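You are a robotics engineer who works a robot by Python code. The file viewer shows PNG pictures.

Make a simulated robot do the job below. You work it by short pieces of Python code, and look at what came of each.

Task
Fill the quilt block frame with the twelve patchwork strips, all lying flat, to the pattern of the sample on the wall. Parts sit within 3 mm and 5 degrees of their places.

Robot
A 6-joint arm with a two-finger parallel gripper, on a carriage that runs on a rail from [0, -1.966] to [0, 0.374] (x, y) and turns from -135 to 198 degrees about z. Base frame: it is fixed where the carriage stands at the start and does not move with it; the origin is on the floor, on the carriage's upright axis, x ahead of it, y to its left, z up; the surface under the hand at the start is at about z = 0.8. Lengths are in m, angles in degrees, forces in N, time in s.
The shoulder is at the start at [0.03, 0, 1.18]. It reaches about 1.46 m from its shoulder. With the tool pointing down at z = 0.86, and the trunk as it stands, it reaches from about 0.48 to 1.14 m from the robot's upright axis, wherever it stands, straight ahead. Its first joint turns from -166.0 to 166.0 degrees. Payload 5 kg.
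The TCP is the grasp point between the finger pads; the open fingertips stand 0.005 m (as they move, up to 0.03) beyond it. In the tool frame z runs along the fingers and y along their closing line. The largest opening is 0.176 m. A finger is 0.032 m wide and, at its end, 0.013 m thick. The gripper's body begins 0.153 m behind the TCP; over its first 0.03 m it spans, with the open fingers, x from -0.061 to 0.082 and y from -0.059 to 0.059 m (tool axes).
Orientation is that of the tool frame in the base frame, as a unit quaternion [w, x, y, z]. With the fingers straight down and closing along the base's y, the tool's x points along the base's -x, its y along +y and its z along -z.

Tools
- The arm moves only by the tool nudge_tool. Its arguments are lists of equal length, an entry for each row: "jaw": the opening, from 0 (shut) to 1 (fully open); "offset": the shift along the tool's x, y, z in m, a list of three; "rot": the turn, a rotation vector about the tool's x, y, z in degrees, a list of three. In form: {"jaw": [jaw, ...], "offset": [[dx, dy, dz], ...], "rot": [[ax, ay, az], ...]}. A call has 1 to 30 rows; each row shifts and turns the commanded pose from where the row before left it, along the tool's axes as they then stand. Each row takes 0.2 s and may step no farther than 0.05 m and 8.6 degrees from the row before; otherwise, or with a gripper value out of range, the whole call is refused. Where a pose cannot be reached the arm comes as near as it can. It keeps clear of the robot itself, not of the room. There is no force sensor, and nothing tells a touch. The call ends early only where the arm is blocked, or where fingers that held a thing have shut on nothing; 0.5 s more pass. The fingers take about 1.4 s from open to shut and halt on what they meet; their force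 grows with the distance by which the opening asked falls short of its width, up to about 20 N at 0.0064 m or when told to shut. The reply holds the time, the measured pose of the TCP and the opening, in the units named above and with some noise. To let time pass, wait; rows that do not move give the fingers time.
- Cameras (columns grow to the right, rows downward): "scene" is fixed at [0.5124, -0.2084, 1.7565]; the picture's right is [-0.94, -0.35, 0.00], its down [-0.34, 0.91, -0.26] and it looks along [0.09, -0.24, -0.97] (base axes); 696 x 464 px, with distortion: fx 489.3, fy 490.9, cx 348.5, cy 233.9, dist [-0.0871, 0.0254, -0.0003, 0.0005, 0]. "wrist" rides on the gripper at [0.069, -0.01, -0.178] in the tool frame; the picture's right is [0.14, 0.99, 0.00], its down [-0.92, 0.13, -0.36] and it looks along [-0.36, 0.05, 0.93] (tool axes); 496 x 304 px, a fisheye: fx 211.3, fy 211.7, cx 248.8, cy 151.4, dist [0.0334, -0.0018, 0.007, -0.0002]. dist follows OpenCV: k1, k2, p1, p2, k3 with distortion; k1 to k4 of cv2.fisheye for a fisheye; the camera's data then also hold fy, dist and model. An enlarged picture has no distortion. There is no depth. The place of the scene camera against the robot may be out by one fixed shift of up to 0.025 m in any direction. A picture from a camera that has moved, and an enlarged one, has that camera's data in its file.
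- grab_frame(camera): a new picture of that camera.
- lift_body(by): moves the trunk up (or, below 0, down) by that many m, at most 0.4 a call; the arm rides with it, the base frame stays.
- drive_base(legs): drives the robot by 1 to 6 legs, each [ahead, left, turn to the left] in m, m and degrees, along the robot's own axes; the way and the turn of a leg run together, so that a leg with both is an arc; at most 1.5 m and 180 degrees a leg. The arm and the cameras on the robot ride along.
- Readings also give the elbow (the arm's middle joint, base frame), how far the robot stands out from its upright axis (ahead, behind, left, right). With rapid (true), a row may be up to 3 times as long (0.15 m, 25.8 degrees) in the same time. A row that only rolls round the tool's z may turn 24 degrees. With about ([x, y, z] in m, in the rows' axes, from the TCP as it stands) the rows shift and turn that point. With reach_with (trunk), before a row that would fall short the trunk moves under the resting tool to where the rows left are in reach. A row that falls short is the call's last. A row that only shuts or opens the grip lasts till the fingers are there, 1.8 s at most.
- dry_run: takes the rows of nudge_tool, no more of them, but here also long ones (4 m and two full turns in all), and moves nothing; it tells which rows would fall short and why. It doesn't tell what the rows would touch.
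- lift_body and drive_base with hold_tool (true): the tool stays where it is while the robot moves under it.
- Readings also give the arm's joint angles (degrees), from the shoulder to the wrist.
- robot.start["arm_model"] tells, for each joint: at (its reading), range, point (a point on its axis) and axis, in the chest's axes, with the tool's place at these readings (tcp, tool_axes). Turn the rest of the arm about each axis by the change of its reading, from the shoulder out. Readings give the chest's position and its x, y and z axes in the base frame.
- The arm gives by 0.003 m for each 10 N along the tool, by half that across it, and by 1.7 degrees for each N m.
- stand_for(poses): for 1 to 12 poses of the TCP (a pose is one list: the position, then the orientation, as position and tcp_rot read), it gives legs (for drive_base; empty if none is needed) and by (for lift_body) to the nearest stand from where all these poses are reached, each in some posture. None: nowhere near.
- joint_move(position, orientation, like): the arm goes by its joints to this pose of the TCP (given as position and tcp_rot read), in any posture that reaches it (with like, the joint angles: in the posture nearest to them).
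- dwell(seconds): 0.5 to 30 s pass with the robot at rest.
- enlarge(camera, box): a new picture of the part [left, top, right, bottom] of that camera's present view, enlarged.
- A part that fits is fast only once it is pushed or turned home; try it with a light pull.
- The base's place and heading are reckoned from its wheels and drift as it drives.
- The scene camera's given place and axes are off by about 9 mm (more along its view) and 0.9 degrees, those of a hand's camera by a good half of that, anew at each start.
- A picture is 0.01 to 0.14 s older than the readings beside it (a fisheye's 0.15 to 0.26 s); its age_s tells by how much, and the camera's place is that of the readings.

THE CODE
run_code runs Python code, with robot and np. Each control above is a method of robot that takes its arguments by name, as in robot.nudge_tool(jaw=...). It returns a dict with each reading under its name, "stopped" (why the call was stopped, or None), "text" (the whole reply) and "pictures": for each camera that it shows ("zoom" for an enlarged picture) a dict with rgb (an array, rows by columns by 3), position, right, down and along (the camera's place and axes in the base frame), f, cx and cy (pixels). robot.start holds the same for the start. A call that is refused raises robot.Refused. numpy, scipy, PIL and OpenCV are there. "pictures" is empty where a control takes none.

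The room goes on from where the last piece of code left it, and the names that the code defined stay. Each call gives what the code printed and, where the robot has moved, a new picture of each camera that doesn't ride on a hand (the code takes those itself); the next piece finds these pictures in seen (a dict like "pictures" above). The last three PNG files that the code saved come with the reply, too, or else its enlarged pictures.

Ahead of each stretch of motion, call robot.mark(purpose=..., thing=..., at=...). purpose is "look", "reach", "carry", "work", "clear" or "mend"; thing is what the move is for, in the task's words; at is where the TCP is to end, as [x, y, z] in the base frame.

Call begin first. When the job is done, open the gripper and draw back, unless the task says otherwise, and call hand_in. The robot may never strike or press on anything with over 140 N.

Request:
begin()

```text
The code runs in /workdir/runs/start0.
time: 0.0
position: [0.3749, -0.553, 1.126]
tcp_rot: [0.0, 0.0, 1.0, 0.0]
grip_width: 0.1759
joint angles: [58.1, 22.5, 0.0, 113.0, 0.0, 44.5, -58.1]
elbow: [0.1805, -0.2419, 1.7624]
trunk travel left (down, up): [-0.147, 0.203]
robot x, y, heading: [0.0019, 0.0007, -0.1]
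stands out: [0.443, 0.247, 0.604, 2.196]
chest position: [-0.0005, 0.0003, 1.1787]
chest axes: [[1.0, 0.0, 0.0], [0.0, 1.0, 0.0], [0.0, 0.0, 1.0]]
at 0 s; pictures: scene
```

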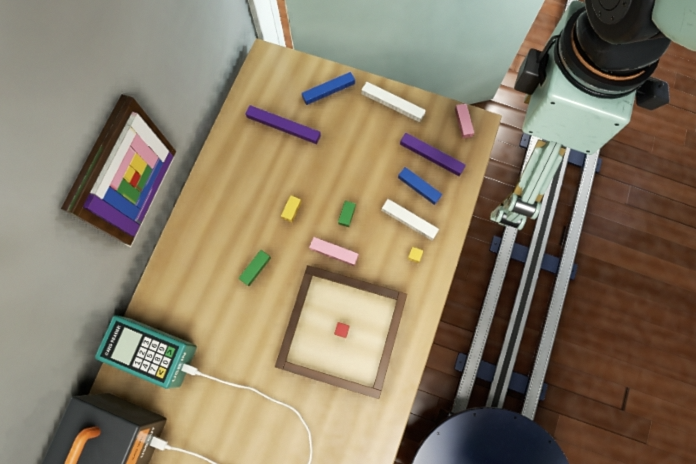

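```python
from PIL import Image
import cv2, json
print({k:v for k,v in robot.start.items() if k not in('pictures',)})
p=robot.start['pictures']['scene']
print({k:v for k,v in p.items() if k!='rgb'})
r=robot.enlarge(camera='scene',box=[50,85,200,255])
z=r['pictures']['zoom']; print({k:v for k,v in z.items() if k!='rgb'}, z['rgb'].shape)
Image.fromarray(z['rgb']).save('sample.png'); zs=z
r=robot.enlarge(camera='scene',box=[260,250,420,410])
zf=r['pictures']['zoom']; Image.fromarray(zf['rgb']).save('frame.png')
r=robot.grab_frame(camera='wrist'); w=r['pictures']['wrist']; print({k:v for k,v in w.items() if k!='rgb'}); Image.fromarray(w['rgb']).save('w.png')
```

```text
{'stopped': None, 'text': 'time: 0.0\nposition: [0.3749, -0.553, 1.126]\ntcp_rot: [0.0, 0.0, 1.0, 0.0]\ngrip_width: 0.1759\njoint angles: [58.1, 22.5, 0.0, 113.0, 0.0, 44.5, -58.1]\nelbow: [0.1805, -0.2419, 1.7624]\ntrunk travel left (down, up): [-0.147, 0.203]\nrobot x, y, heading: [0.0019, 0.0007, -0.1]\nstands out: [0.443, 0.247, 0.604, 2.196]\nchest position: [-0.0005, 0.0003, 1.1787]\nchest axes: [[1.0, 0.0, 0.0], [0.0, 1.0, 0.0], [0.0, 0.0, 1.0]]', 'time': 0.0, 'position': [0.3749, -0.553, 1.126], 'tcp_rot': [0.0, 0.0, 1.0, 0.0], 'grip_width': 0.1759, 'joint angles': [58.1, 22.5, 0.0, 113.0, 0.0, 44.5, -58.1], 'elbow': [0.1805, -0.2419, 1.7624], 'trunk travel left (down, up)': [-0.147, 0.203], 'robot x, y, heading': [0.0019, 0.0007, -0.1], 'stands out': [0.443, 0.247, 0.604, 2.196], 'chest position': [-0.0005, 0.0003, 1.1787], 'chest axes': [[1.0, 0.0, 0.0], [0.0, 1.0, 0.0], [0.0, 0.0, 1.0]], 'arm_model': {'at': [58.05, 22.47, 0.0, 113.01, 0.0, 44.52, -58.05], 'range': [[-164.0, 164.0], [-84.0, 118.0], [0.0, 0.0], [2.0, 147.0], [-164.0, 164.0], [-115.0, 115.0], [-172.0, 172.0]], 'point': [[0.03, 0.0, -0.178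], [0.03, 0.0, 0.0], [0.0694, -0.0632, 0.1801], [0.1834, -0.2459, 0.5831], [0.2562, -0.3627, 0.5073], [0.3749, -0.5531, 0.2793], [0.3749, -0.5531, 0.2093]], 'axis': [[0.0, 0.0, -1.0], [0.8485, 0.5291, 0.0], [0.0, 0.0, 0.0], [0.8485, 0.5291, 0.0], [0.371, -0.595, -0.7129], [0.8485, 0.5292, -0.0001], [0.0, -0.0001, -1.0]], 'slides': [False, False, False, False, False, False, False], 'tcp': [0.3749, -0.5531, -0.0537], 'tool_axes': [[-1.0, -0.0001, 0.0], [-0.0001, 1.0, -0.0001], [0.0, -0.0001, -1.0]]}}
{'position': array([ 0.5124, -0.2084,  1.7565]), 'right': array([-0.9378, -0.3473,  0.    ]), 'down': array([-0.3353,  0.9054, -0.2604]), 'along': array([ 0.0905, -0.2442, -0.9655]), 'f': 489.3, 'cx': 348.5, 'cy': 233.9, 'fy': 490.9, 'dist': array([-0.0871,  0.0254, -0.0003,  0.0005,  0.    ]), 'model': 'radial', 'age_s': 0.023}
{'position': array([ 0.5124, -0.2084,  1.7565]), 'right': array([-0.9378, -0.3473,  0.    ]), 'down': array([-0.3353,  0.9054, -0.2604]), 'along': array([ 0.0905, -0.2442, -0.9655]), 'f': 1278.3, 'cx': 949.1, 'cy': 402.7, 'age_s': 0.023} (460, 696, 3)
{'position': array([ 0.3055, -0.5634,  1.3033]), 'right': array([-0.1377,  0.9905, -0.0018]), 'down': array([0.9235, 0.129 , 0.3613]), 'along': array([ 0.358 ,  0.048 , -0.9324]), 'f': 211.3, 'cx': 248.8, 'cy': 151.4, 'fy': 211.7, 'dist': array([ 0.0334, -0.0018,  0.007 , -0.0002]), 'model': 'fisheye', 'age_s': 0.197}
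at 0 s; pictures: sample.png, frame.png, w.png
```

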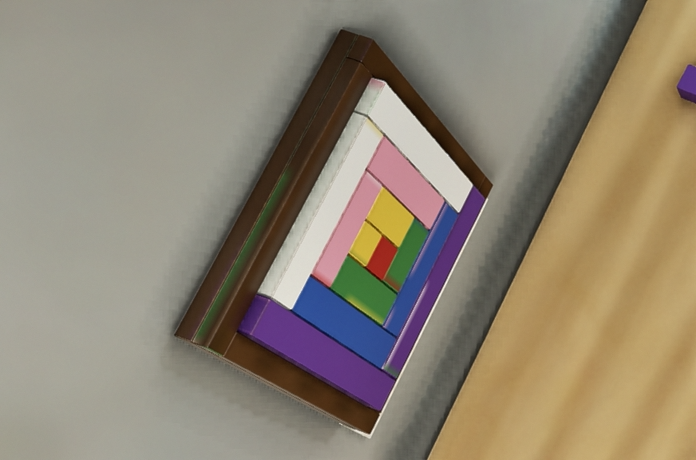

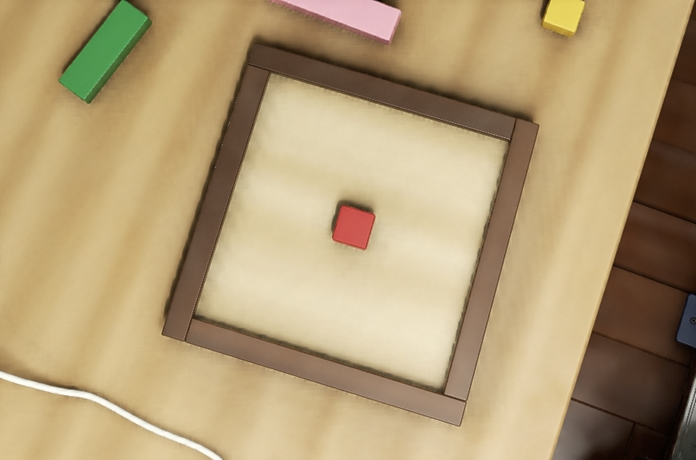

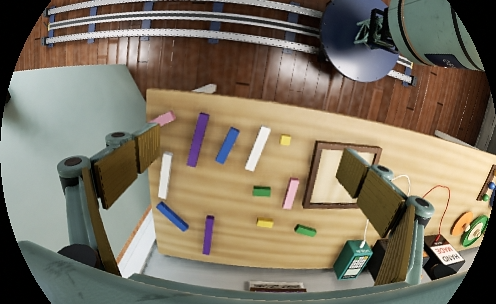

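```python
def zoom(cam,box,name=None):
    r=robot.enlarge(camera=cam,box=box); z=r['pictures']['zoom']
    if name: Image.fromarray(z['rgb']).save(name)
    return z
zs=zoom('scene',[60,130,180,210],'a.png')
z2=zoom('scene',[230,50,500,230],'b.png')
z3=zoom('wrist',[140,90,400,280],'c.png')
print({k:v for k,v in z3.items() if k!='rgb'}, z3['rgb'].shape)
```

```text
{'position': array([ 0.3055, -0.5634,  1.3033]), 'right': array([-0.1377,  0.9905, -0.0018]), 'down': array([0.9235, 0.129 , 0.3613]), 'along': array([ 0.358 ,  0.048 , -0.9324]), 'f': 305.8, 'cx': 195.3, 'cy': 174.6, 'age_s': 0.197} (496, 496, 3)
at 0 s; pictures: a.png, b.png, c.png
```

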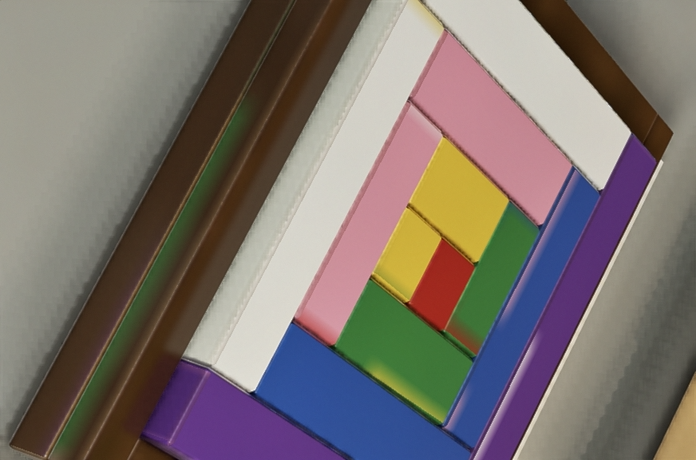

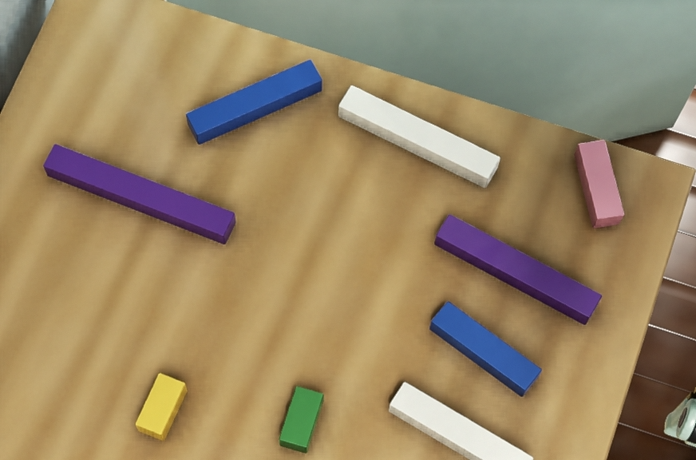

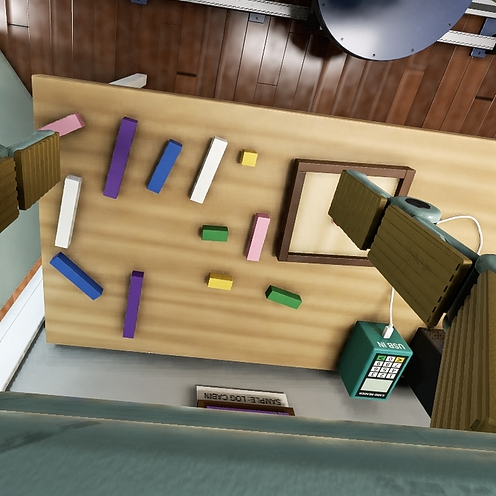

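```python
za=zoom('scene',[335,345,451,422],'a.png')
zb=zoom('scene',[275,190,391,267],'b.png')
zc=zoom('wrist',[290,130,390,220],'c.png')
for z in (za,zb,zc): print({k:v for k,v in z.items() if k!='rgb'}, z['rgb'].shape)
```

```text
{'position': array([ 0.5124, -0.2084,  1.7565]), 'right': array([-0.9378, -0.3473,  0.    ]), 'down': array([-0.3353,  0.9054, -0.2604]), 'along': array([ 0.0905, -0.2442, -0.9655]), 'f': 2834.2, 'cx': 86.0, 'cy': -644.5, 'age_s': 0.023} (460, 696, 3)
{'position': array([ 0.5124, -0.2084,  1.7565]), 'right': array([-0.9378, -0.3473,  0.    ]), 'down': array([-0.3353,  0.9054, -0.2604]), 'along': array([ 0.0905, -0.2442, -0.9655]), 'f': 2922.6, 'cx': 441.0, 'cy': 262.0, 'age_s': 0.023} (460, 696, 3)
{'position': array([ 0.3055, -0.5634,  1.3033]), 'right': array([-0.1377,  0.9905, -0.0018]), 'down': array([0.9235, 0.129 , 0.3613]), 'along': array([ 0.358 ,  0.048 , -0.9324]), 'f': 818.4, 'cx': -162.3, 'cy': 136.5, 'age_s': 0.197} (496, 496, 3)
at 0 s; pictures: a.png, b.png, c.png
```

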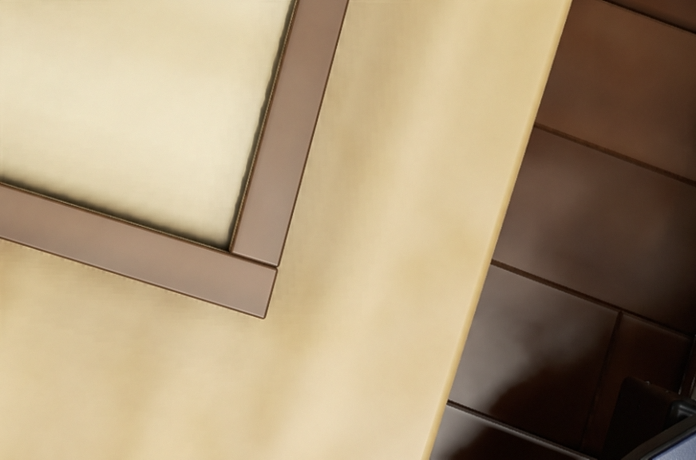

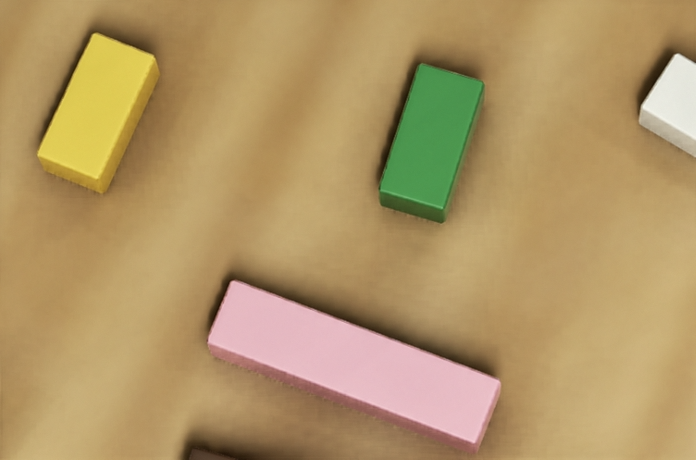

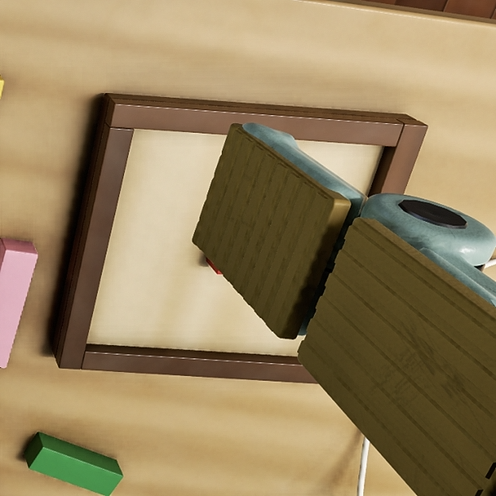

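```python
from scipy.spatial.transform import Rotation as Rot
from scipy.optimize import least_squares
from scipy import ndimage as ndi
def camR(p): 
    M=np.array([p['right'],p['down'],p['along']]).T
    U,_,Vt=np.linalg.svd(M); return U@Vt
def proj(p,X,R=None,t=None):
    R=camR(p) if R is None else R; t=p['position'] if t is None else t
    c=(np.atleast_2d(X)-t)@R
    x=c[:,0]/c[:,2]; y=c[:,1]/c[:,2]
    m=p.get('model'); fy=p.get('fy',p['f'])
    if m=='radial':
        k1,k2,p1,p2,k3=p['dist']; r2=x*x+y*y; s=1+k1*r2+k2*r2**2+k3*r2**3
        x,y=x*s+2*p1*x*y+p2*(r2+2*x*x), y*s+p1*(r2+2*y*y)+2*p2*x*y
    elif m=='fisheye':
        rr=np.hypot(c[:,0],c[:,1]); th=np.arctan2(rr,c[:,2]); k=p['dist']
        td=th*(1+k[0]*th**2+k[1]*th**4+k[2]*th**6+k[3]*th**8); x=td*c[:,0]/rr; y=td*c[:,1]/rr
    return np.c_[p['f']*x+p['cx'],fy*y+p['cy']]
def back(p,uv,z,R=None,t=None):
    R=camR(p) if R is None else R; t=p['position'] if t is None else t
    uv=np.atleast_2d(np.array(uv,float)); K=np.array([[p['f'],0,p['cx']],[0,p.get('fy',p['f']),p['cy']],[0,0,1]])
    m=p.get('model')
    if m=='radial': n=cv2.undistortPoints(uv[:,None],K,np.array(p['dist']))[:,0]
    elif m=='fisheye': n=cv2.fisheye.undistortPoints(uv[:,None],K,np.array(p['dist']))[:,0]
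    else: n=(uv-[p['cx'],p['cy']])/p['f']
    d=np.c_[n,np.ones(len(n))]@R.T
    return t+d*((z-t[2])/d[:,2])[:,None]
S0=robot.start['pictures']['scene']
ends={'Y1':(1,[410,252],[421,256]),'Y2':(2,[295,197],[286,217]),'G2':(2,[350,202],[344,223]),'G3':(3,[265,252],[244,282]),
'K3':(3,[462,104],[468,134]),'K4':(4,[311,242],[357,258]),'B4':(4,[402,171],[440,197]),'B5':(5,[304,97],[353,77]),
'W5':(5,[385,203],[437,233]),'W6':(6,[364,86],[425,114]),'P6':(6,[403,136],[464,168]),'P7':(7,[248,110],[319,135])}
init={}
for k,(n,a,b) in ends.items():
    A,B=back(S0,[a,b],0.82); c=(A+B)/2; d=B-A
    init[k]=[c[0],c[1],np.arctan2(d[1],d[0])]
    print(k,c.round(3),round(np.linalg.norm(d),4),round(np.linalg.norm(d)/n,4),round(np.degrees(init[k][2]),1))
print(back(zf,[[270,73],[511,142],[446,395],[193,316]],0.815).round(4))
print(back(zf,[[253,42],[539,124],[461,425],[163,334]],0.815).round(4))
print(back(zf,[[354,226]],0.825))
W0=w
views=[]
def addview(cam,box,tag=None):
    r=robot.enlarge(camera=cam,box=[int(round(b)) for b in box]); z=r['pictures']['zoom']
    z['cam']=cam; z['tag']=tag; z['reply']={k:v for k,v in r.items() if k not in('pictures','text')}
    return z
for k in init:
    c=np.r_[init[k][:2],0.81]
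    u=proj(S0,c)[0]; v=addview('scene',[u[0]-58,u[1]-38,u[0]+58,u[1]+38],k); v['st']=0; views.append(v)
    u=proj(W0,c)[0]; v=addview('wrist',[u[0]-40,u[1]-40,u[0]+40,u[1]+40],k); v['st']=0; views.append(v)
print(v['reply'])
for b in ([283,255,399,331],[283,328,399,404],[265,290,381,366],[305,280,421,356]):
    v=addview('scene',b,'F'); v['st']=0; views.append(v)
v=addview('wrist',[298,132,388,218],'F'); v['st']=0; views.append(v)
def sheet(ims,name,cols=4,wd=348):
    ims=[cv2.resize(i,(wd,int(i.shape[0]*wd/i.shape[1])),interpolation=cv2.INTER_AREA) for i in ims]
    h=max(i.shape[0] for i in ims); rows=(len(ims)+cols-1)//cols
    o=np.zeros((rows*h,cols*wd,3),np.uint8)
    for j,i in enumerate(ims): o[j//cols*h:j//cols*h+i.shape[0],j%cols*wd:j%cols*wd+wd]=i
    Image.fromarray(o).save(name)
sheet([v['rgb'] for v in views if v['cam']=='scene'],'a.png')
sheet([v['rgb'] for v in views if v['cam']=='wrist'],'b.png')
```

```text
Y1 [ 0.463 -0.453  0.82 ] 0.0229 0.0229 179.7
Y2 [ 0.729 -0.457  0.82 ] 0.0455 0.0227 88.6
G2 [ 0.618 -0.486  0.82 ] 0.0456 0.0228 95.1
G3 [ 0.749 -0.319  0.82 ] 0.0709 0.0236 77.5
K3 [ 0.455 -0.77   0.82 ] 0.0716 0.0239 116.7
K4 [ 0.616 -0.405  0.82 ] 0.0962 0.0241 -179.2
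B4 [ 0.498 -0.596  0.82 ] 0.0943 0.0236 163.7
B5 [ 0.755 -0.74   0.82 ] 0.1169 0.0234 -134.7
W5 [ 0.495 -0.52   0.82 ] 0.1199 0.024 168.9
W6 [ 0.611 -0.759  0.82 ] 0.1464 0.0244 172.8
P6 [ 0.496 -0.672  0.82 ] 0.1436 0.0239 170.3
P7 [ 0.816 -0.627  0.82 ] 0.1651 0.0236 179.1
[[ 0.6374 -0.3429  0.815 ]
 [ 0.4669 -0.3556  0.815 ]
 [ 0.4535 -0.186   0.815 ]
 [ 0.6258 -0.175   0.815 ]]
[[ 0.6563 -0.359   0.815 ]
 [ 0.453  -0.3738  0.815 ]
 [ 0.4383 -0.172   0.815 ]
 [ 0.6399 -0.1576  0.815 ]]
[[ 0.54668714 -0.26553791  0.825     ]]
{'stopped': None, '4.81 times; it has an f, cx and cy of its own': ''}
at 0 s; pictures: a.png, b.png
```

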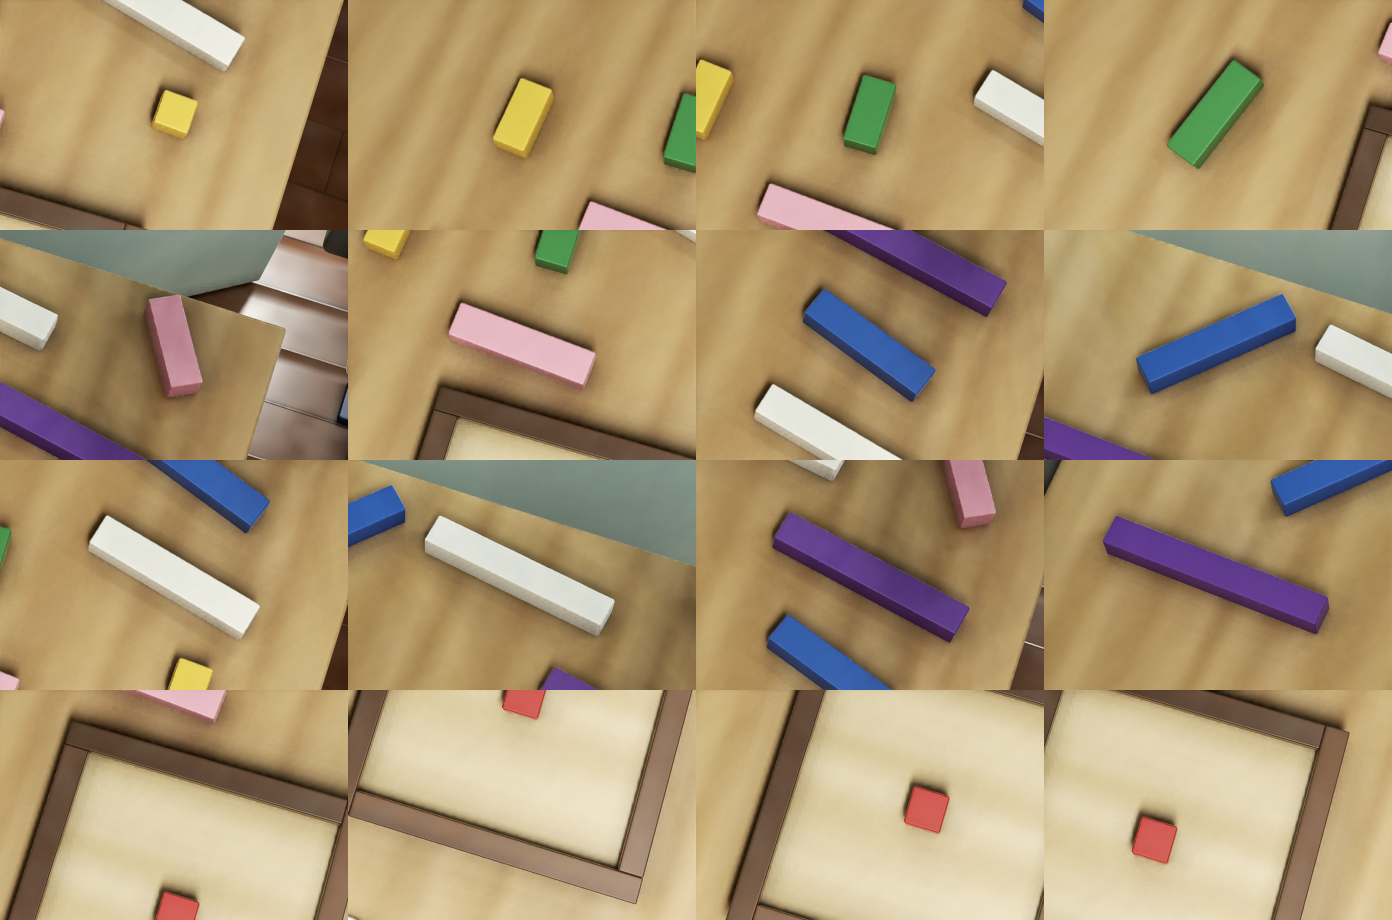

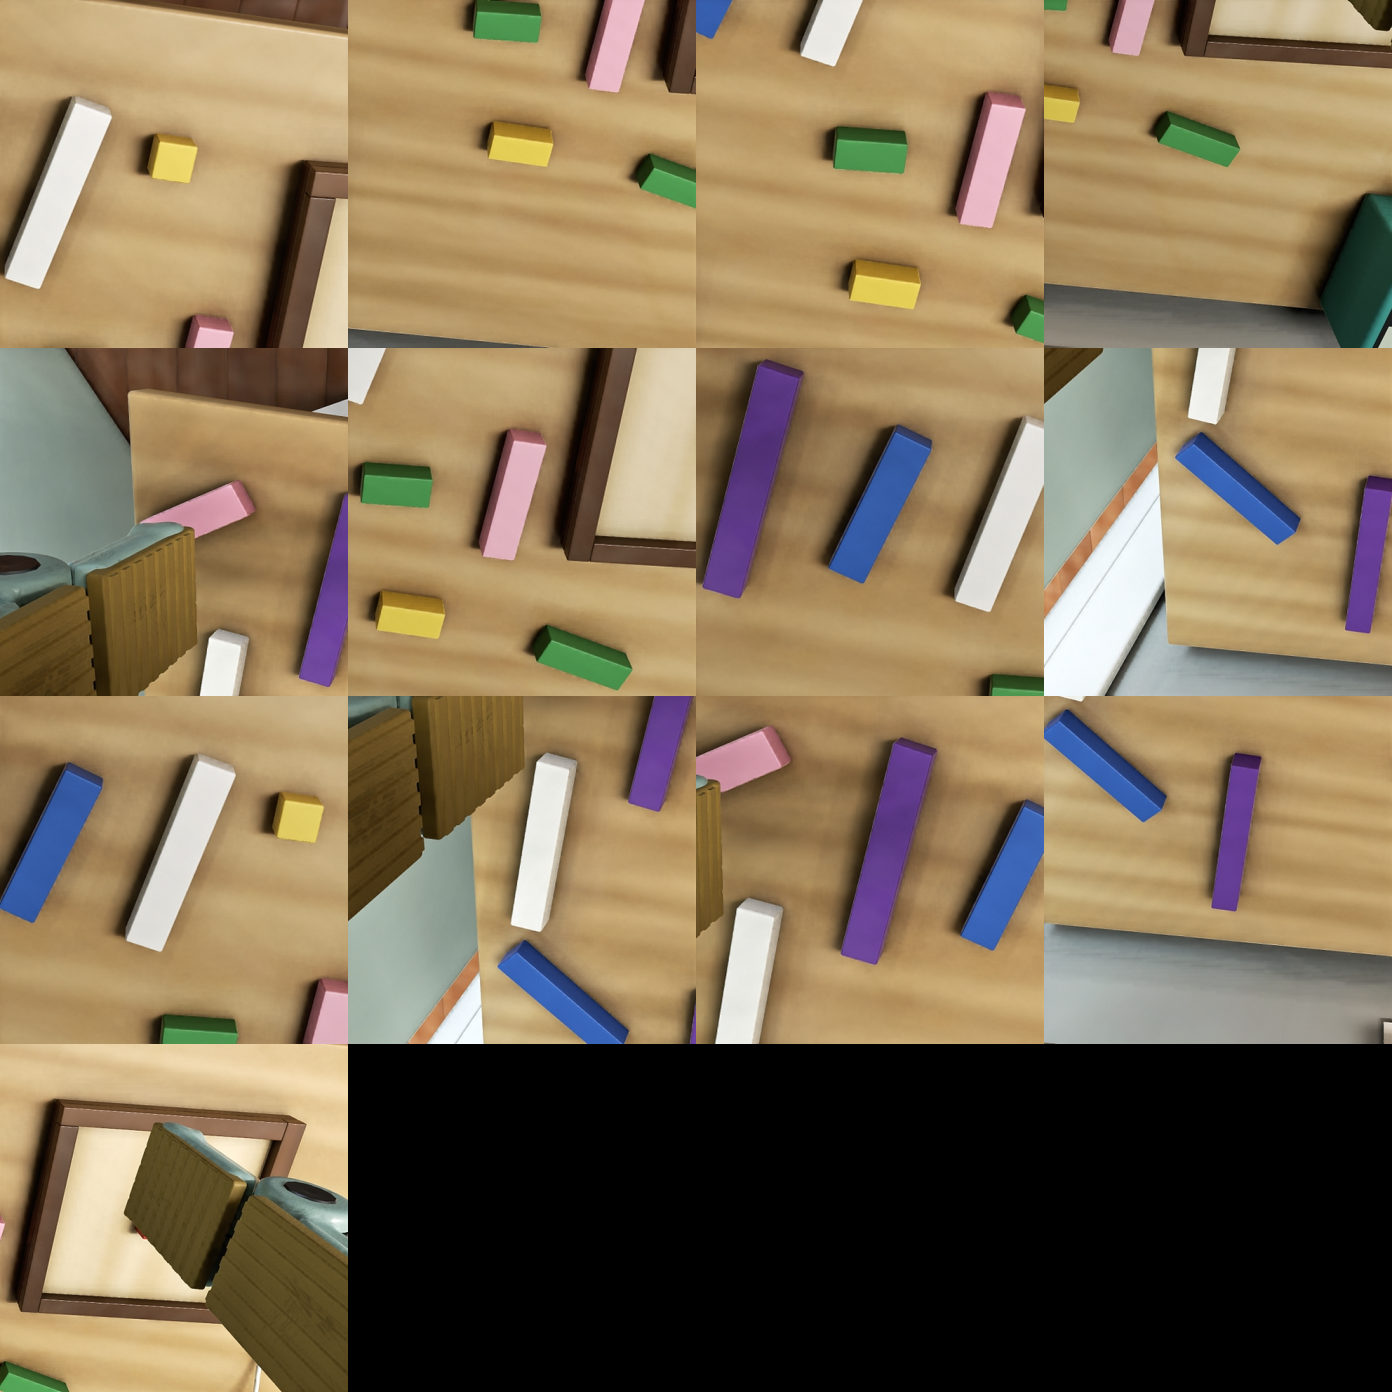

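```python
open('vis.py','w').write('''
import numpy as np, cv2
from scipy import ndimage as ndi
from scipy.spatial import ConvexHull
def cmask(rgb,c):
    h=cv2.cvtColor(cv2.GaussianBlur(rgb,(0,0),0.8),cv2.COLOR_RGB2HSV).astype(int); H,S,V=h[...,0],h[...,1],h[...,2]
    if c=='Y': m=(H>=21)&(H<=32)&(S>150)&(V>120)
    if c=='G': m=(H>=42)&(H<=85)&(S>70)
    if c=='K': m=((H>=160)|(H<=6))&(S>25)&(S<150)&(V>100)
    if c=='B': m=(H>=100)&(H<=120)&(S>90)
    if c=='P': m=(H>=125)&(H<=155)&(S>80)
    if c=='W': m=(S<52)&(V>150)&(H<40)
    if c=='R': m=((H>=174)|(H<=6))&(S>120)&(V>120)
    return cv2.morphologyEx(m.astype(np.uint8),cv2.MORPH_OPEN,np.ones((3,3),np.uint8))
''')
exec(open('vis.py').read())
N={k:v[0] for k,v in ends.items()}; N['R1']=1
def contour(v,k,c):
    m=cmask(v['rgb'],k[0]); m=cv2.morphologyEx(m,cv2.MORPH_CLOSE,np.ones((5,5),np.uint8))
    cs,_=cv2.findContours(m,cv2.RETR_EXTERNAL,cv2.CHAIN_APPROX_NONE)
    u=proj(v,c)[0]; cs=[q for q in cs if cv2.contourArea(q)>800]
    q=min(cs,key=lambda q:np.linalg.norm(q[:,0].mean(0)-u)); return q[:,0].astype(float)
ims=[]
for v in views:
    if v['tag'] in init:
        v['con']=contour(v,v['tag'],np.r_[init[v['tag']][:2],.81])
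        im=v['rgb'].copy(); cv2.polylines(im,[v['con'].astype(np.int32)],True,(255,0,0),1); ims.append((v['cam'],im))
sheet([i for c,i in ims if c=='scene'],'a.png'); sheet([i for c,i in ims if c=='wrist'],'b.png')
```

```text
Traceback (most recent call last):
  File "code5", line 27, in <module>
    v['con']=contour(v,v['tag'],np.r_[init[v['tag']][:2],.81])
             ~~~~~~~^^^^^^^^^^^^^^^^^^^^^^^^^^^^^^^^^^^^^^^^^^
  File "code5", line 23, in contour
    q=min(cs,key=lambda q:np.linalg.norm(q[:,0].mean(0)-u)); return q[:,0].astype(float)
ValueError: min() iterable argument is empty
at 0 s; pictures: none, as the robot has not moved
```

```python
for v in views:
    if v['tag'] in init:
        u=proj(v,np.r_[init[v['tag']][:2],.82])[0].astype(int)
        h=cv2.cvtColor(v['rgb'],cv2.COLOR_RGB2HSV); l=cv2.cvtColor(v['rgb'],cv2.COLOR_RGB2LAB)
        print(v['tag'],v['cam'],u,h[u[1],u[0]],l[u[1],u[0]],np.median(h.reshape(-1,3),0),np.median(l.reshape(-1,3),0),cmask(v['rgb'],v['tag'][0]).sum())
```

```text
Y1 scene [349 222] [ 26 151 230] [214 121 187] [ 19. 108. 192.] [174. 131. 158.] 1203
Y1 wrist [244 257] [ 24 135 224] [206 125 178] [ 19. 101. 197.] [179. 132. 155.] 314
Y2 scene [346 224] [ 26 160 222] [207 121 189] [ 19. 117. 182.] [164. 132. 160.] 10976
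Y2 wrist [243 239] [ 18 117 186] [166 133 160] [ 19. 115. 184.] [165. 133. 159.] 3051
G2 scene [347 220] [ 61 127 151] [144  89 159] [ 19. 116. 183.] [165. 132. 160.] 10188
G2 wrist [245 247] [ 18 111 184] [165 133 158] [ 19. 113. 186.] [167. 133. 159.] 8271
G3 scene [342 222] [ 61 124 158] [150  88 159] [ 20. 111. 190.] [172. 131. 159.] 17439
G3 wrist [222 227] [ 19 116 173] [156 133 158] [ 19. 111. 172.] [154. 131. 157.] 20551
K3 scene [349 219] [174  73 186] [156 150 130] [ 18. 110. 144.] [135. 132. 141.] 14498
K3 wrist [268 267] [ 19 147 139] [123 133 160] [ 19. 122. 139.] [131. 133. 151.] 6057
K4 scene [347 223] [174  48 227] [201 145 129] [ 19. 112. 184.] [166. 133. 159.] 22809
K4 wrist [233 243] [172  51 223] [196 146 128] [ 19. 111. 182.] [164. 132. 157.] 9865
B4 scene [351 218] [110 171 171] [106 139  84] [ 19. 119. 171.] [152. 133. 157.] 21783
B4 wrist [250 254] [110 173 168] [102 140  83] [ 18. 118. 166.] [147. 133. 155.] 12817
B5 scene [346 219] [109 180 170] [103 140  82] [ 20. 110. 170.] [156. 131. 156.] 25252
B5 wrist [274 230] [110 156 144] [ 94 136  92] [ 20. 101. 183.] [170. 131. 150.] 9912
W5 scene [351 223] [ 36  11 231] [233 126 133] [ 19. 113. 183.] [166. 132. 159.] 27579
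W5 wrist [246 258] [ 25   7 222] [225 127 131] [ 19. 110. 178.] [160. 133. 156.] 15804
W6 scene [347 219] [ 40  10 222] [225 125 132] [ 20. 113. 157.] [146. 131. 154.] 20475
W6 wrist [266 239] [ 35   6 239] [240 127 131] [ 19. 115. 170.] [156. 132. 154.] 12030
P6 scene [352 218] [134 138 133] [ 84 158  93] [ 18. 121. 155.] [136. 133. 155.] 32530
P6 wrist [257 257] [134 144 145] [ 88 162  89] [ 18. 120. 165.] [143. 134. 156.] 18143
P7 scene [345 216] [134 152 141] [ 83 163  88] [ 19. 118. 170.] [153. 132. 158.] 35208
P7 wrist [267 227] [134 150 148] [ 88 164  86] [ 19. 107. 178.] [164. 132. 157.] 8416
at 0 s; pictures: none, as the robot has not moved
```

```python
def cscore(rgb,c):
    l=cv2.cvtColor(cv2.GaussianBlur(rgb.astype(np.float32)/255,(0,0),0.7),cv2.COLOR_RGB2LAB); L,a,b=l[...,0]*2.55,l[...,1],l[...,2]
    return {'Y':lambda:b-1.2*a-36,'G':lambda:-a-9,'K':lambda:np.minimum(a-b+4,3*(a-7)),'B':lambda:np.minimum(-b+0,(-b*0.6-a+2)*3),'P':lambda:np.minimum(a-b-10,(a+0.55*b)*3),
            'W':lambda:np.minimum(L-4*b-95,(a+5.5)*30),'R':lambda:a-20}[c]()
def cmask(rgb,c): return cv2.morphologyEx((cscore(rgb,c)>0).astype(np.uint8),cv2.MORPH_OPEN,np.ones((3,3),np.uint8))
ims=[]
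for v in views:
    if v['tag'] in init:
        v['con']=contour(v,v['tag'],np.r_[init[v['tag']][:2],.81])
        im=v['rgb'].copy(); cv2.polylines(im,[v['con'].astype(np.int32)],True,(255,0,0),1); ims.append((v['cam'],im))
sheet([i for c,i in ims if c=='scene'],'a.png'); sheet([i for c,i in ims if c=='wrist'],'b.png')
```

```text
at 0 s; pictures: a.png, b.png
```

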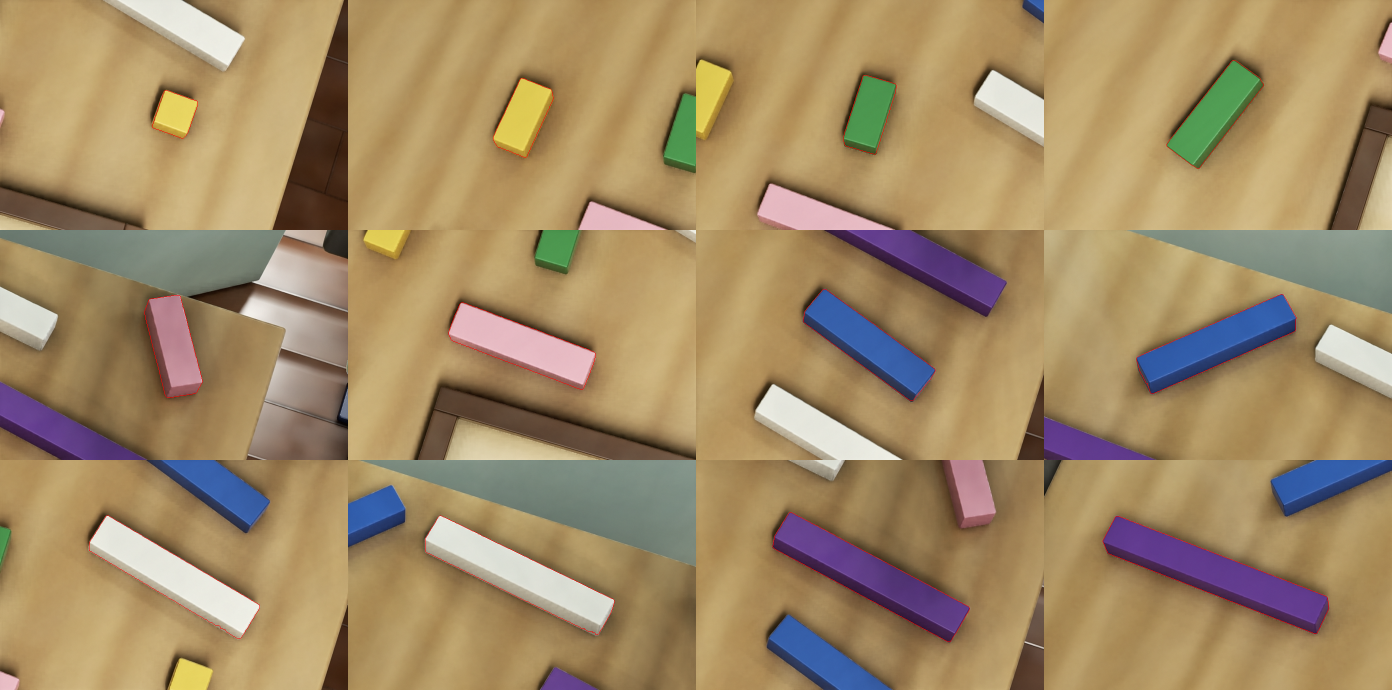

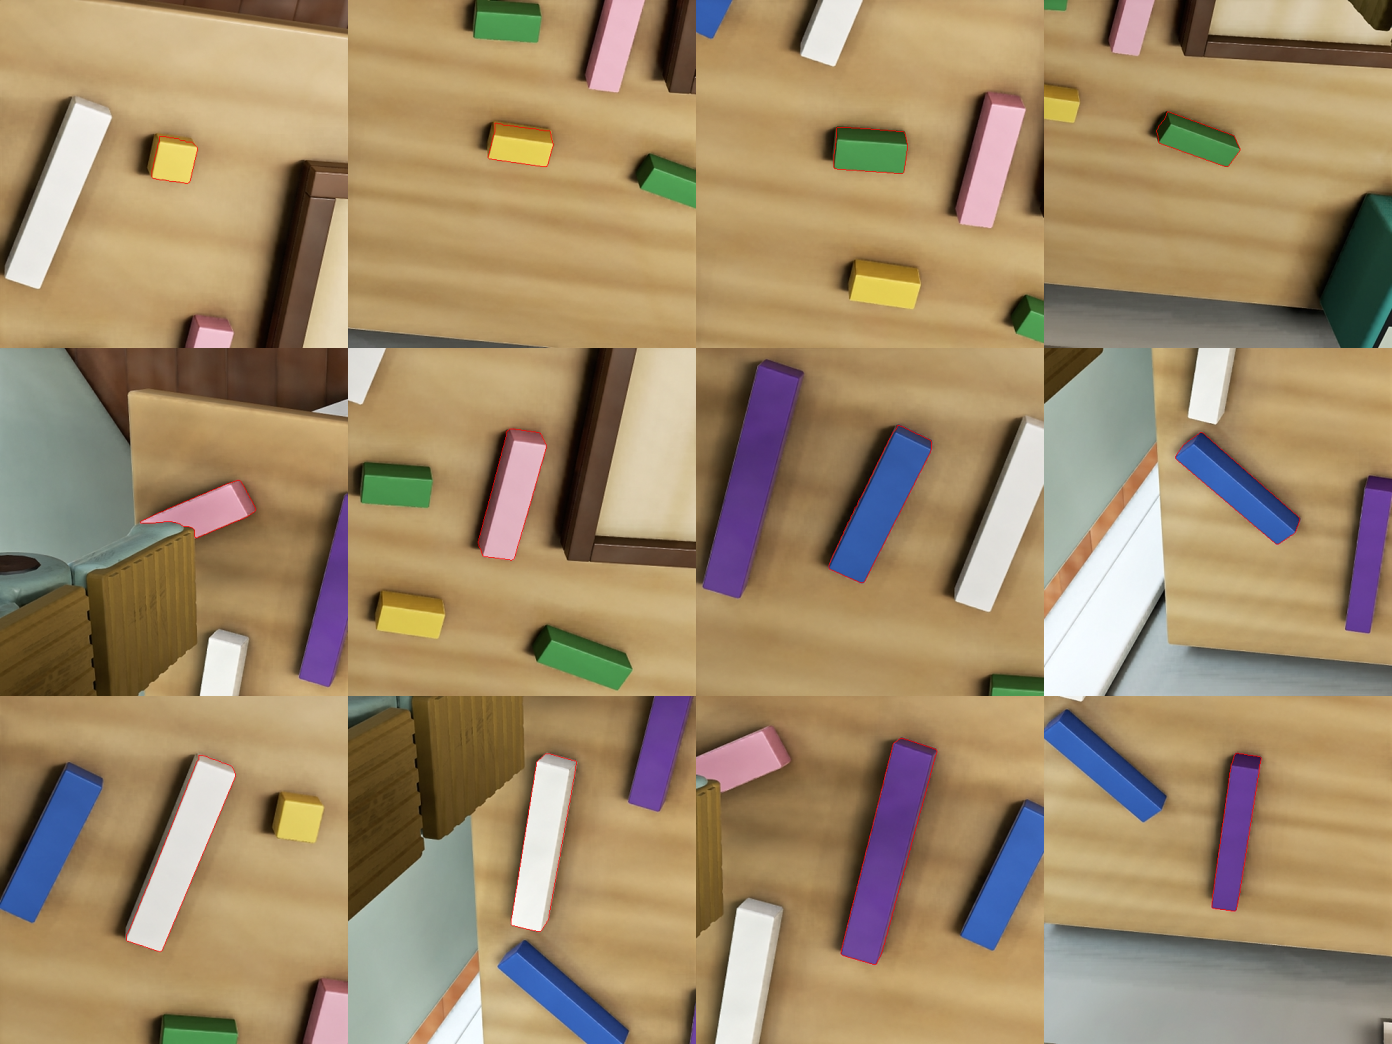

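```python
import itertools, copy, time
P={'sc':np.zeros(6),'wc':np.zeros(6),'zt':np.array([0.8]),'dim':np.array([0.024,0.001,0.02])}
PRI={'sc':(np.zeros(6),np.r_[[np.radians(.6)]*3,[.015]*3]),'wc':(np.zeros(6),np.r_[[np.radians(.4)]*3,[.004]*3]),'zt':(np.array([.8]),np.array([.01]))}
for k in init: P[k]=np.array(init[k])
BEV=0.001
def cpose(v,P):
    if 'R0' not in v: v['R0']=camR(v)
    R=v['R0']; t=np.array(v['position']); d=P['sc' if v['cam']=='scene' else 'wc']
    t=t+R@d[3:]; R=R@cv2.Rodrigues(d[:3])[0]
    s='s%s'%v.get('st')
    if v['cam']=='wrist' and s in P:
        e=P[s]; Q=cv2.Rodrigues(e[:3])[0]; c=ST[v['st']]['p']; t=c+Q@(t-c)+e[3:]; R=Q@R
    return R,t
SG=np.array(list(itertools.product([-1,1],repeat=3)),float)
def Rz(a): return np.array([[np.cos(a),-np.sin(a),0],[np.sin(a),np.cos(a),0],[0,0,1]])
def boxof(k,P):
    u,c,h=P['dim']; n=int(k[1]); x,y,a=P[k][:3]
    z=P['zt'][0]+(P['fd'][3] if (len(k)>2 or k=='R1') else 0)
    return np.array([x,y,z+h/2]),Rz(a),np.array([n*u-c,u-c,h])/2
def verts(k,P,bev=None):
    c,R,s=boxof(k,P); return c+(SG*(s-(BEV if bev is None else bev)))@R.T
def solve(fun,keys,P,loss='soft_l1',fs=1.0,cov=False):
    sz=[len(P[k]) for k in keys]; ix=np.cumsum([0]+sz)
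    def un(x):
        Q=dict(P)
        for k,a,b in zip(keys,ix,ix[1:]): Q[k]=x[a:b]*1e-3
        return Q
    def f(x):
        Q=un(x); r=fun(Q); r=np.sign(r)*fs*np.sqrt(np.log1p((r/fs)**2)) if loss=='cauchy' else np.sign(r)*fs*np.sqrt(2*(np.sqrt(1+(r/fs)**2)-1))
        return np.concatenate([r]+[(Q[k]-PRI[k][0])/PRI[k][1] for k in keys if k in PRI])
    s=least_squares(f,np.concatenate([P[k] for k in keys])*1e3,x_scale='jac',max_nfev=40,diff_step=None,ftol=1e-6)
    Q=un(s.x); sd=np.sqrt(np.diag(np.linalg.pinv(s.jac.T@s.jac)))
    return Q,{k:sd[a:b] for k,a,b in zip(keys,ix,ix[1:])},fun(Q)
def hullres(Q):
    out=[]
    for v in views:
        if 'con' not in v or (v['tag']=='K3' and v['cam']=='wrist'): continue
        R,t=cpose(v,Q); V=verts(v['tag'],Q); uv=proj(v,V,R,t)
        hi=cv2.convexHull(uv.astype(np.float32),returnPoints=False)[:,0]; a=uv[hi]; e=np.roll(a,-1,0)-a
        n=np.c_[e[:,1],-e[:,0]]/np.linalg.norm(e,axis=1)[:,None]
        if ((a.mean(0)-a[0])@n[0])>0: n=-n
        pts=v['con'][np.linspace(0,len(v['con'])-1,30).astype(int)]
        d=(pts@n.T-(a*n).sum(1)).max(1)-BEV*v['f']/((V.mean(0)-t)@R[:,2])+0.5
        out.append(d/2)
    return np.concatenate(out)
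t0=time.time()
P,sd,r=solve(hullres,['sc','wc','zt','dim']+list(init),P,fs=3)
np.set_printoptions(precision=4,suppress=True,linewidth=160)
print(time.time()-t0,r.std()*2)
for k in P: print(k,P[k],sd[k])
```

```text
0.5806891918182373 1.053373519022581
sc [0.0107 0.001  0.0058 0.0036 0.0147 0.0065] [3.1286 3.8581 5.5653 6.722  5.2751 9.3508]
wc [-0.0053  0.0023 -0.0008 -0.0008  0.0008 -0.0008] [2.5038 3.0107 5.3729 3.8849 3.8397 3.7107]
zt [0.7983] [8.2015]
dim [0.0241 0.001  0.0182] [0.386  0.1476 0.413 ]
Y1 [ 0.4567 -0.4504  3.1328] [ 4.6522  4.3375 16.5578]
Y2 [ 0.7228 -0.4556  1.5363] [ 7.6808  4.8422 11.8978]
G2 [ 0.6129 -0.4843  1.6257] [ 6.2397  4.4651 10.5557]
G3 [ 0.7449 -0.3178  1.2954] [8.0676 5.8665 8.4353]
K3 [ 0.4476 -0.7677  2.0893] [4.8013 5.5405 9.7134]
K4 [ 0.6103 -0.4027 -3.1636] [6.2485 4.8654 7.2756]
B4 [ 0.493  -0.5924  2.8104] [4.956  4.2628 7.1002]
B5 [ 0.7498 -0.742  -2.3301] [8.1478 5.8329 7.2079]
W5 [ 0.4894 -0.5159  2.9269] [4.9088 4.1704 6.6047]
W6 [ 0.6063 -0.7584  2.9852] [6.3119 5.6672 6.583 ]
P6 [ 0.4893 -0.6688  2.9527] [4.9815 4.6761 6.4279]
P7 [ 0.8106 -0.626   3.0924] [8.9425 5.181  6.3549]
at 0 s; pictures: none, as the robot has not moved
```

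```python
Image.fromarray(cv2.resize(views[-1]['rgb'],None,fx=2,fy=2,interpolation=cv2.INTER_CUBIC)).save('a.png')
v1=addview('wrist',[292,180,342,225],'F'); v1['st']=0; print(v1['f'])
Image.fromarray(cv2.resize(v1['rgb'],None,fx=2,fy=2,interpolation=cv2.INTER_CUBIC)).save('b.png')
Image.fromarray(cv2.resize(views[-5]['rgb'],None,fx=2,fy=2,interpolation=cv2.INTER_CUBIC)).save('c.png')
```

```text
1773.2
at 0 s; pictures: a.png, b.png, c.png
```

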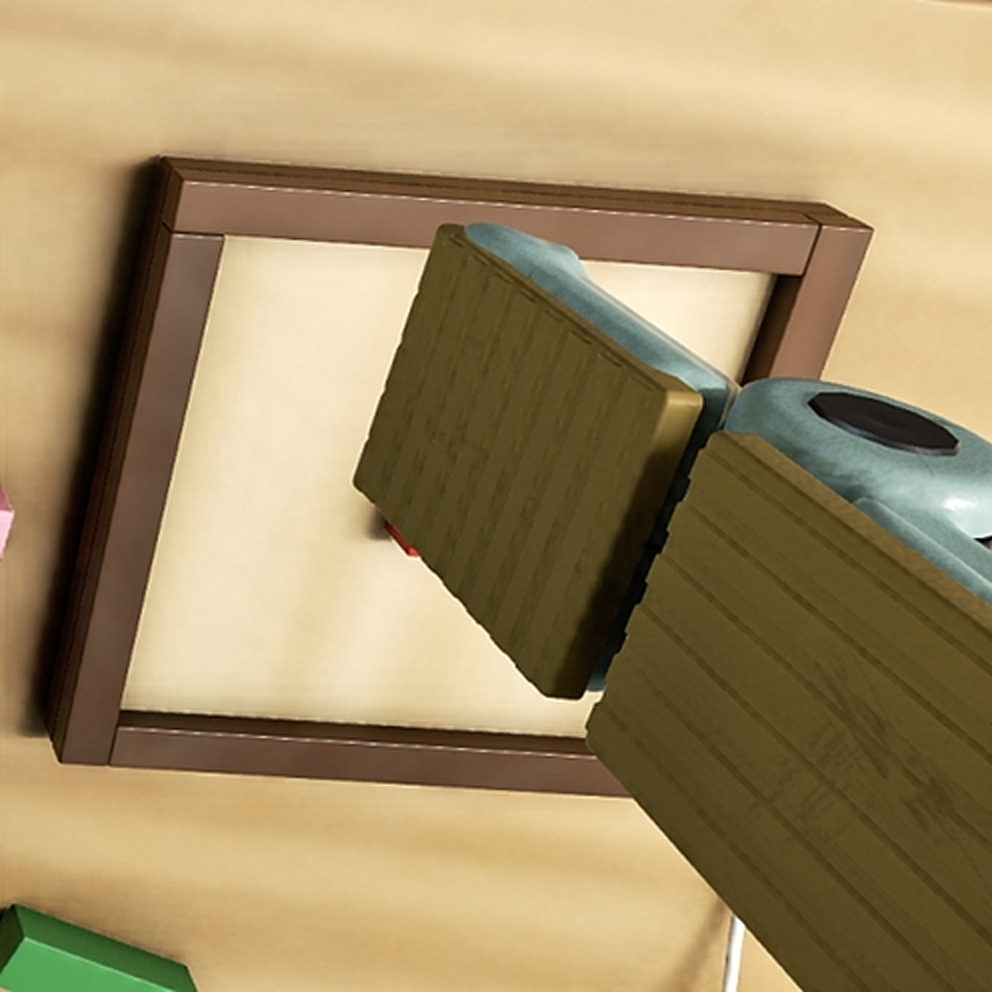

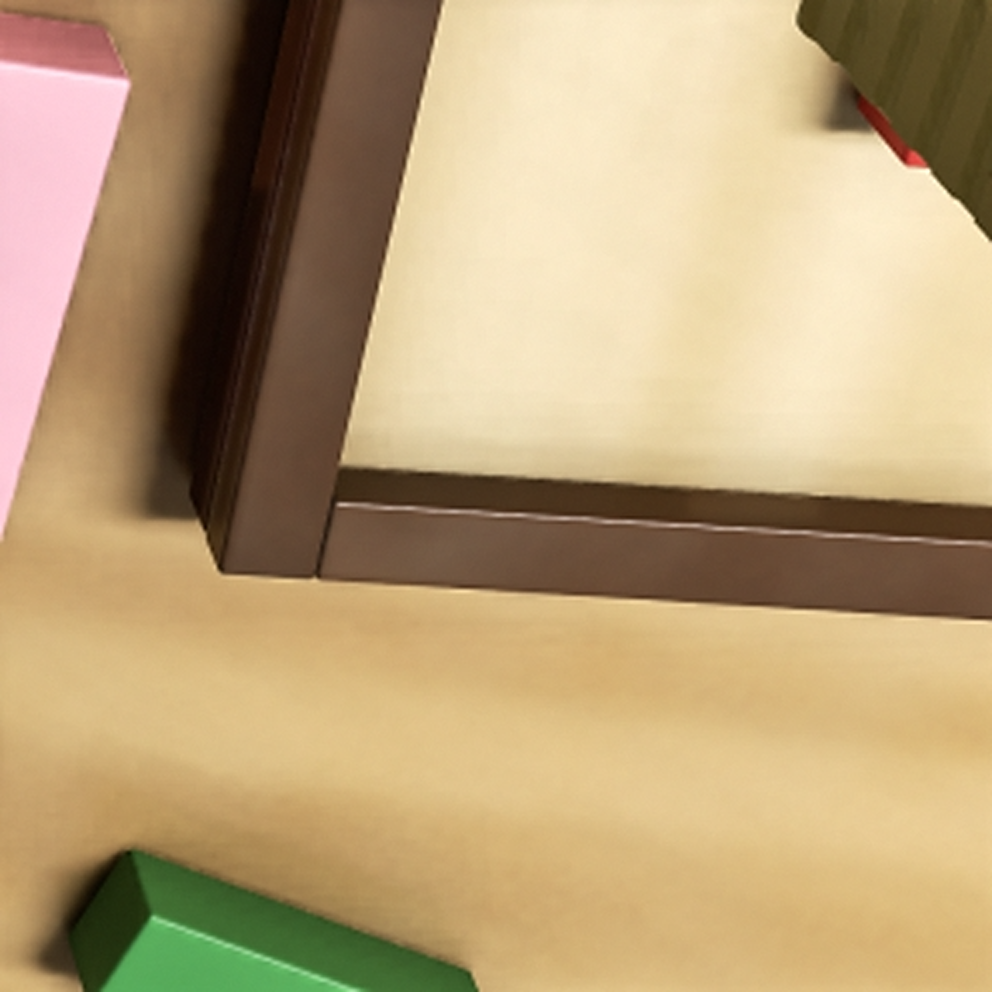

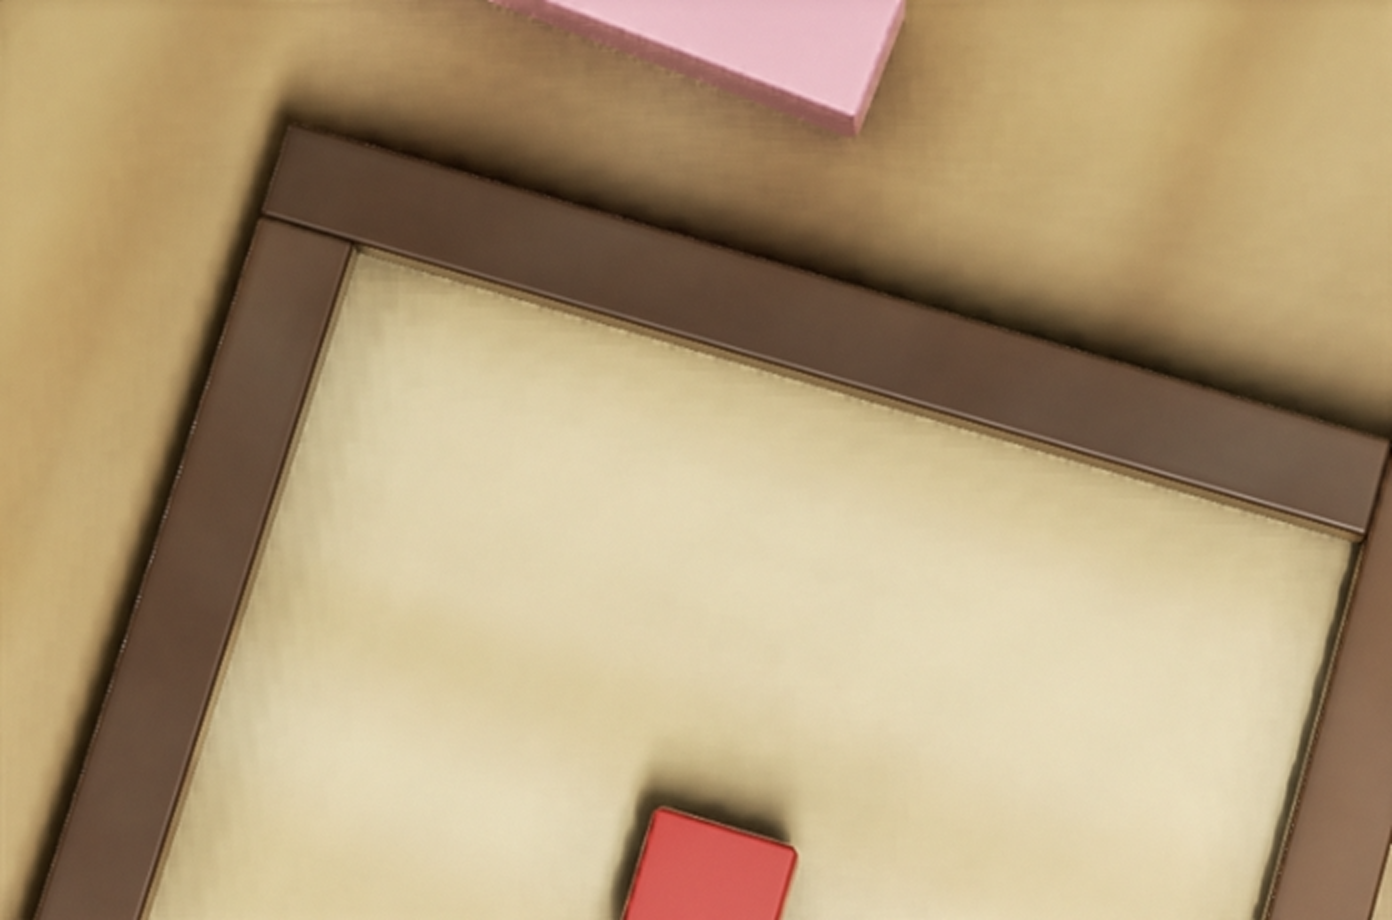

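```python
va=views[-1]; views.append(v1); zf['cam']='scene'; zf['st']=0
P['F']=np.array([0.541,-0.262,np.radians(4.2)]); P['fd']=np.array([0.085,0.101,0.018,0.008])  # inner half, outer half, top, floor
def fpt(Q,sx,sy,o,l):
    x,y,a=Q['F']; d=Q['fd']; s=d[1] if o else d[0]
    return np.array([x,y,Q['zt'][0]+{'t':d[2],'f':d[3],'b':0}[l]])+Rz(a)@[sx*s,sy*s,0]
man=[(va,2,(-1,-1,1,'t'),(184,180)),(va,2,(-1,1,1,'t'),(873,230)),(va,2,(1,-1,1,'t'),(58,764)),(va,2,(-1,-1,1,'b'),(162,156)),(va,2,(-1,1,1,'b'),(824,203)),(va,2,(1,-1,1,'b'),(46,724)),
(va,2,(-1,-1,0,'t'),(224,236)),(va,2,(-1,1,0,'t'),(803,275)),(va,2,(1,-1,0,'t'),(117,726)),(v1,2,(1,-1,1,'t'),(222,573)),(v1,2,(1,-1,1,'b'),(191,495)),(v1,2,(1,-1,0,'t'),(334,502)),
(zf,1,(1,-1,0,'t'),(270,71)),(zf,1,(-1,-1,0,'t'),(511,140)),(zf,1,(-1,1,0,'t'),(446,395)),(zf,1,(1,1,0,'t'),(193,316)),(zf,1,(1,-1,1,'t'),(253,42)),(zf,1,(-1,-1,1,'t'),(539,124)),(zf,1,(-1,1,1,'t'),(461,425)),(zf,1,(1,1,1,'t'),(163,334))]
def ldist(ab,pts):
    e=ab[1]-ab[0]; n=np.array([e[1],-e[0]])/np.hypot(*e); return (np.array(pts)-ab[0])@n
def fres(Q):
    o=[proj(v,fpt(Q,*s),*cpose(v,Q))[0]-((np.array(uv)+.5)/k-.5) for v,k,s,uv in man]
    o.append(ldist(proj(v1,np.array([fpt(Q,1,-1,0,'f'),fpt(Q,1,1,0,'f')]),*cpose(v1,Q)),np.array([(341,465),(990,506)])/2-.25))
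    return np.concatenate(o)
P,sd,r=solve(fres,['F','fd'],P); print(P['F'],np.degrees(P['F'][2]),P['fd'],sd,r)
```

```text
[ 0.5419 -0.263   0.0667] 3.821051395735321 [0.0845 0.1    0.0228 0.0127] {'F': array([0.1919, 0.2054, 1.2172]), 'fd': array([0.1581, 0.1559, 0.4128, 0.5687])} [-0.908   0.7571 -0.461  -0.2071  1.4919 -0.3959 -2.0433  0.0534 -1.5697 -0.2317 -1.0583 -1.7474  0.5297  0.1354 -0.7292  0.4961  0.0942  0.1154  0.5068
  0.4681 -0.8091 -2.5244 -0.2236 -0.394  -0.5433 -0.3258  0.1576  0.0871 -1.931   0.0354 -1.524   2.5626  1.4536  0.8045  0.4807  0.2746  0.2597  1.969
 -2.038   1.5983  0.2336 -0.2348]
at 0 s; pictures: none, as the robot has not moved
```

```python
fl=addview('wrist',[50,105,180,235]); fr=addview('wrist',[320,130,450,260])
for n,v in (('a.png',fl),('b.png',fr)):
    Image.fromarray(cv2.resize(v['rgb'],None,fx=2,fy=2,interpolation=cv2.INTER_CUBIC)).save(n); print(v['f'],v['cx'],v['cy'],v['along'])
Image.fromarray(cv2.resize(W0['rgb'],None,fx=3,fy=3,interpolation=cv2.INTER_CUBIC)).save('c.png')
```

```text
472.6 655.3 183.0 [ 0.358   0.048  -0.9324]
434.5 -152.3 103.9 [ 0.358   0.048  -0.9324]
at 0 s; pictures: a.png, b.png, c.png
```

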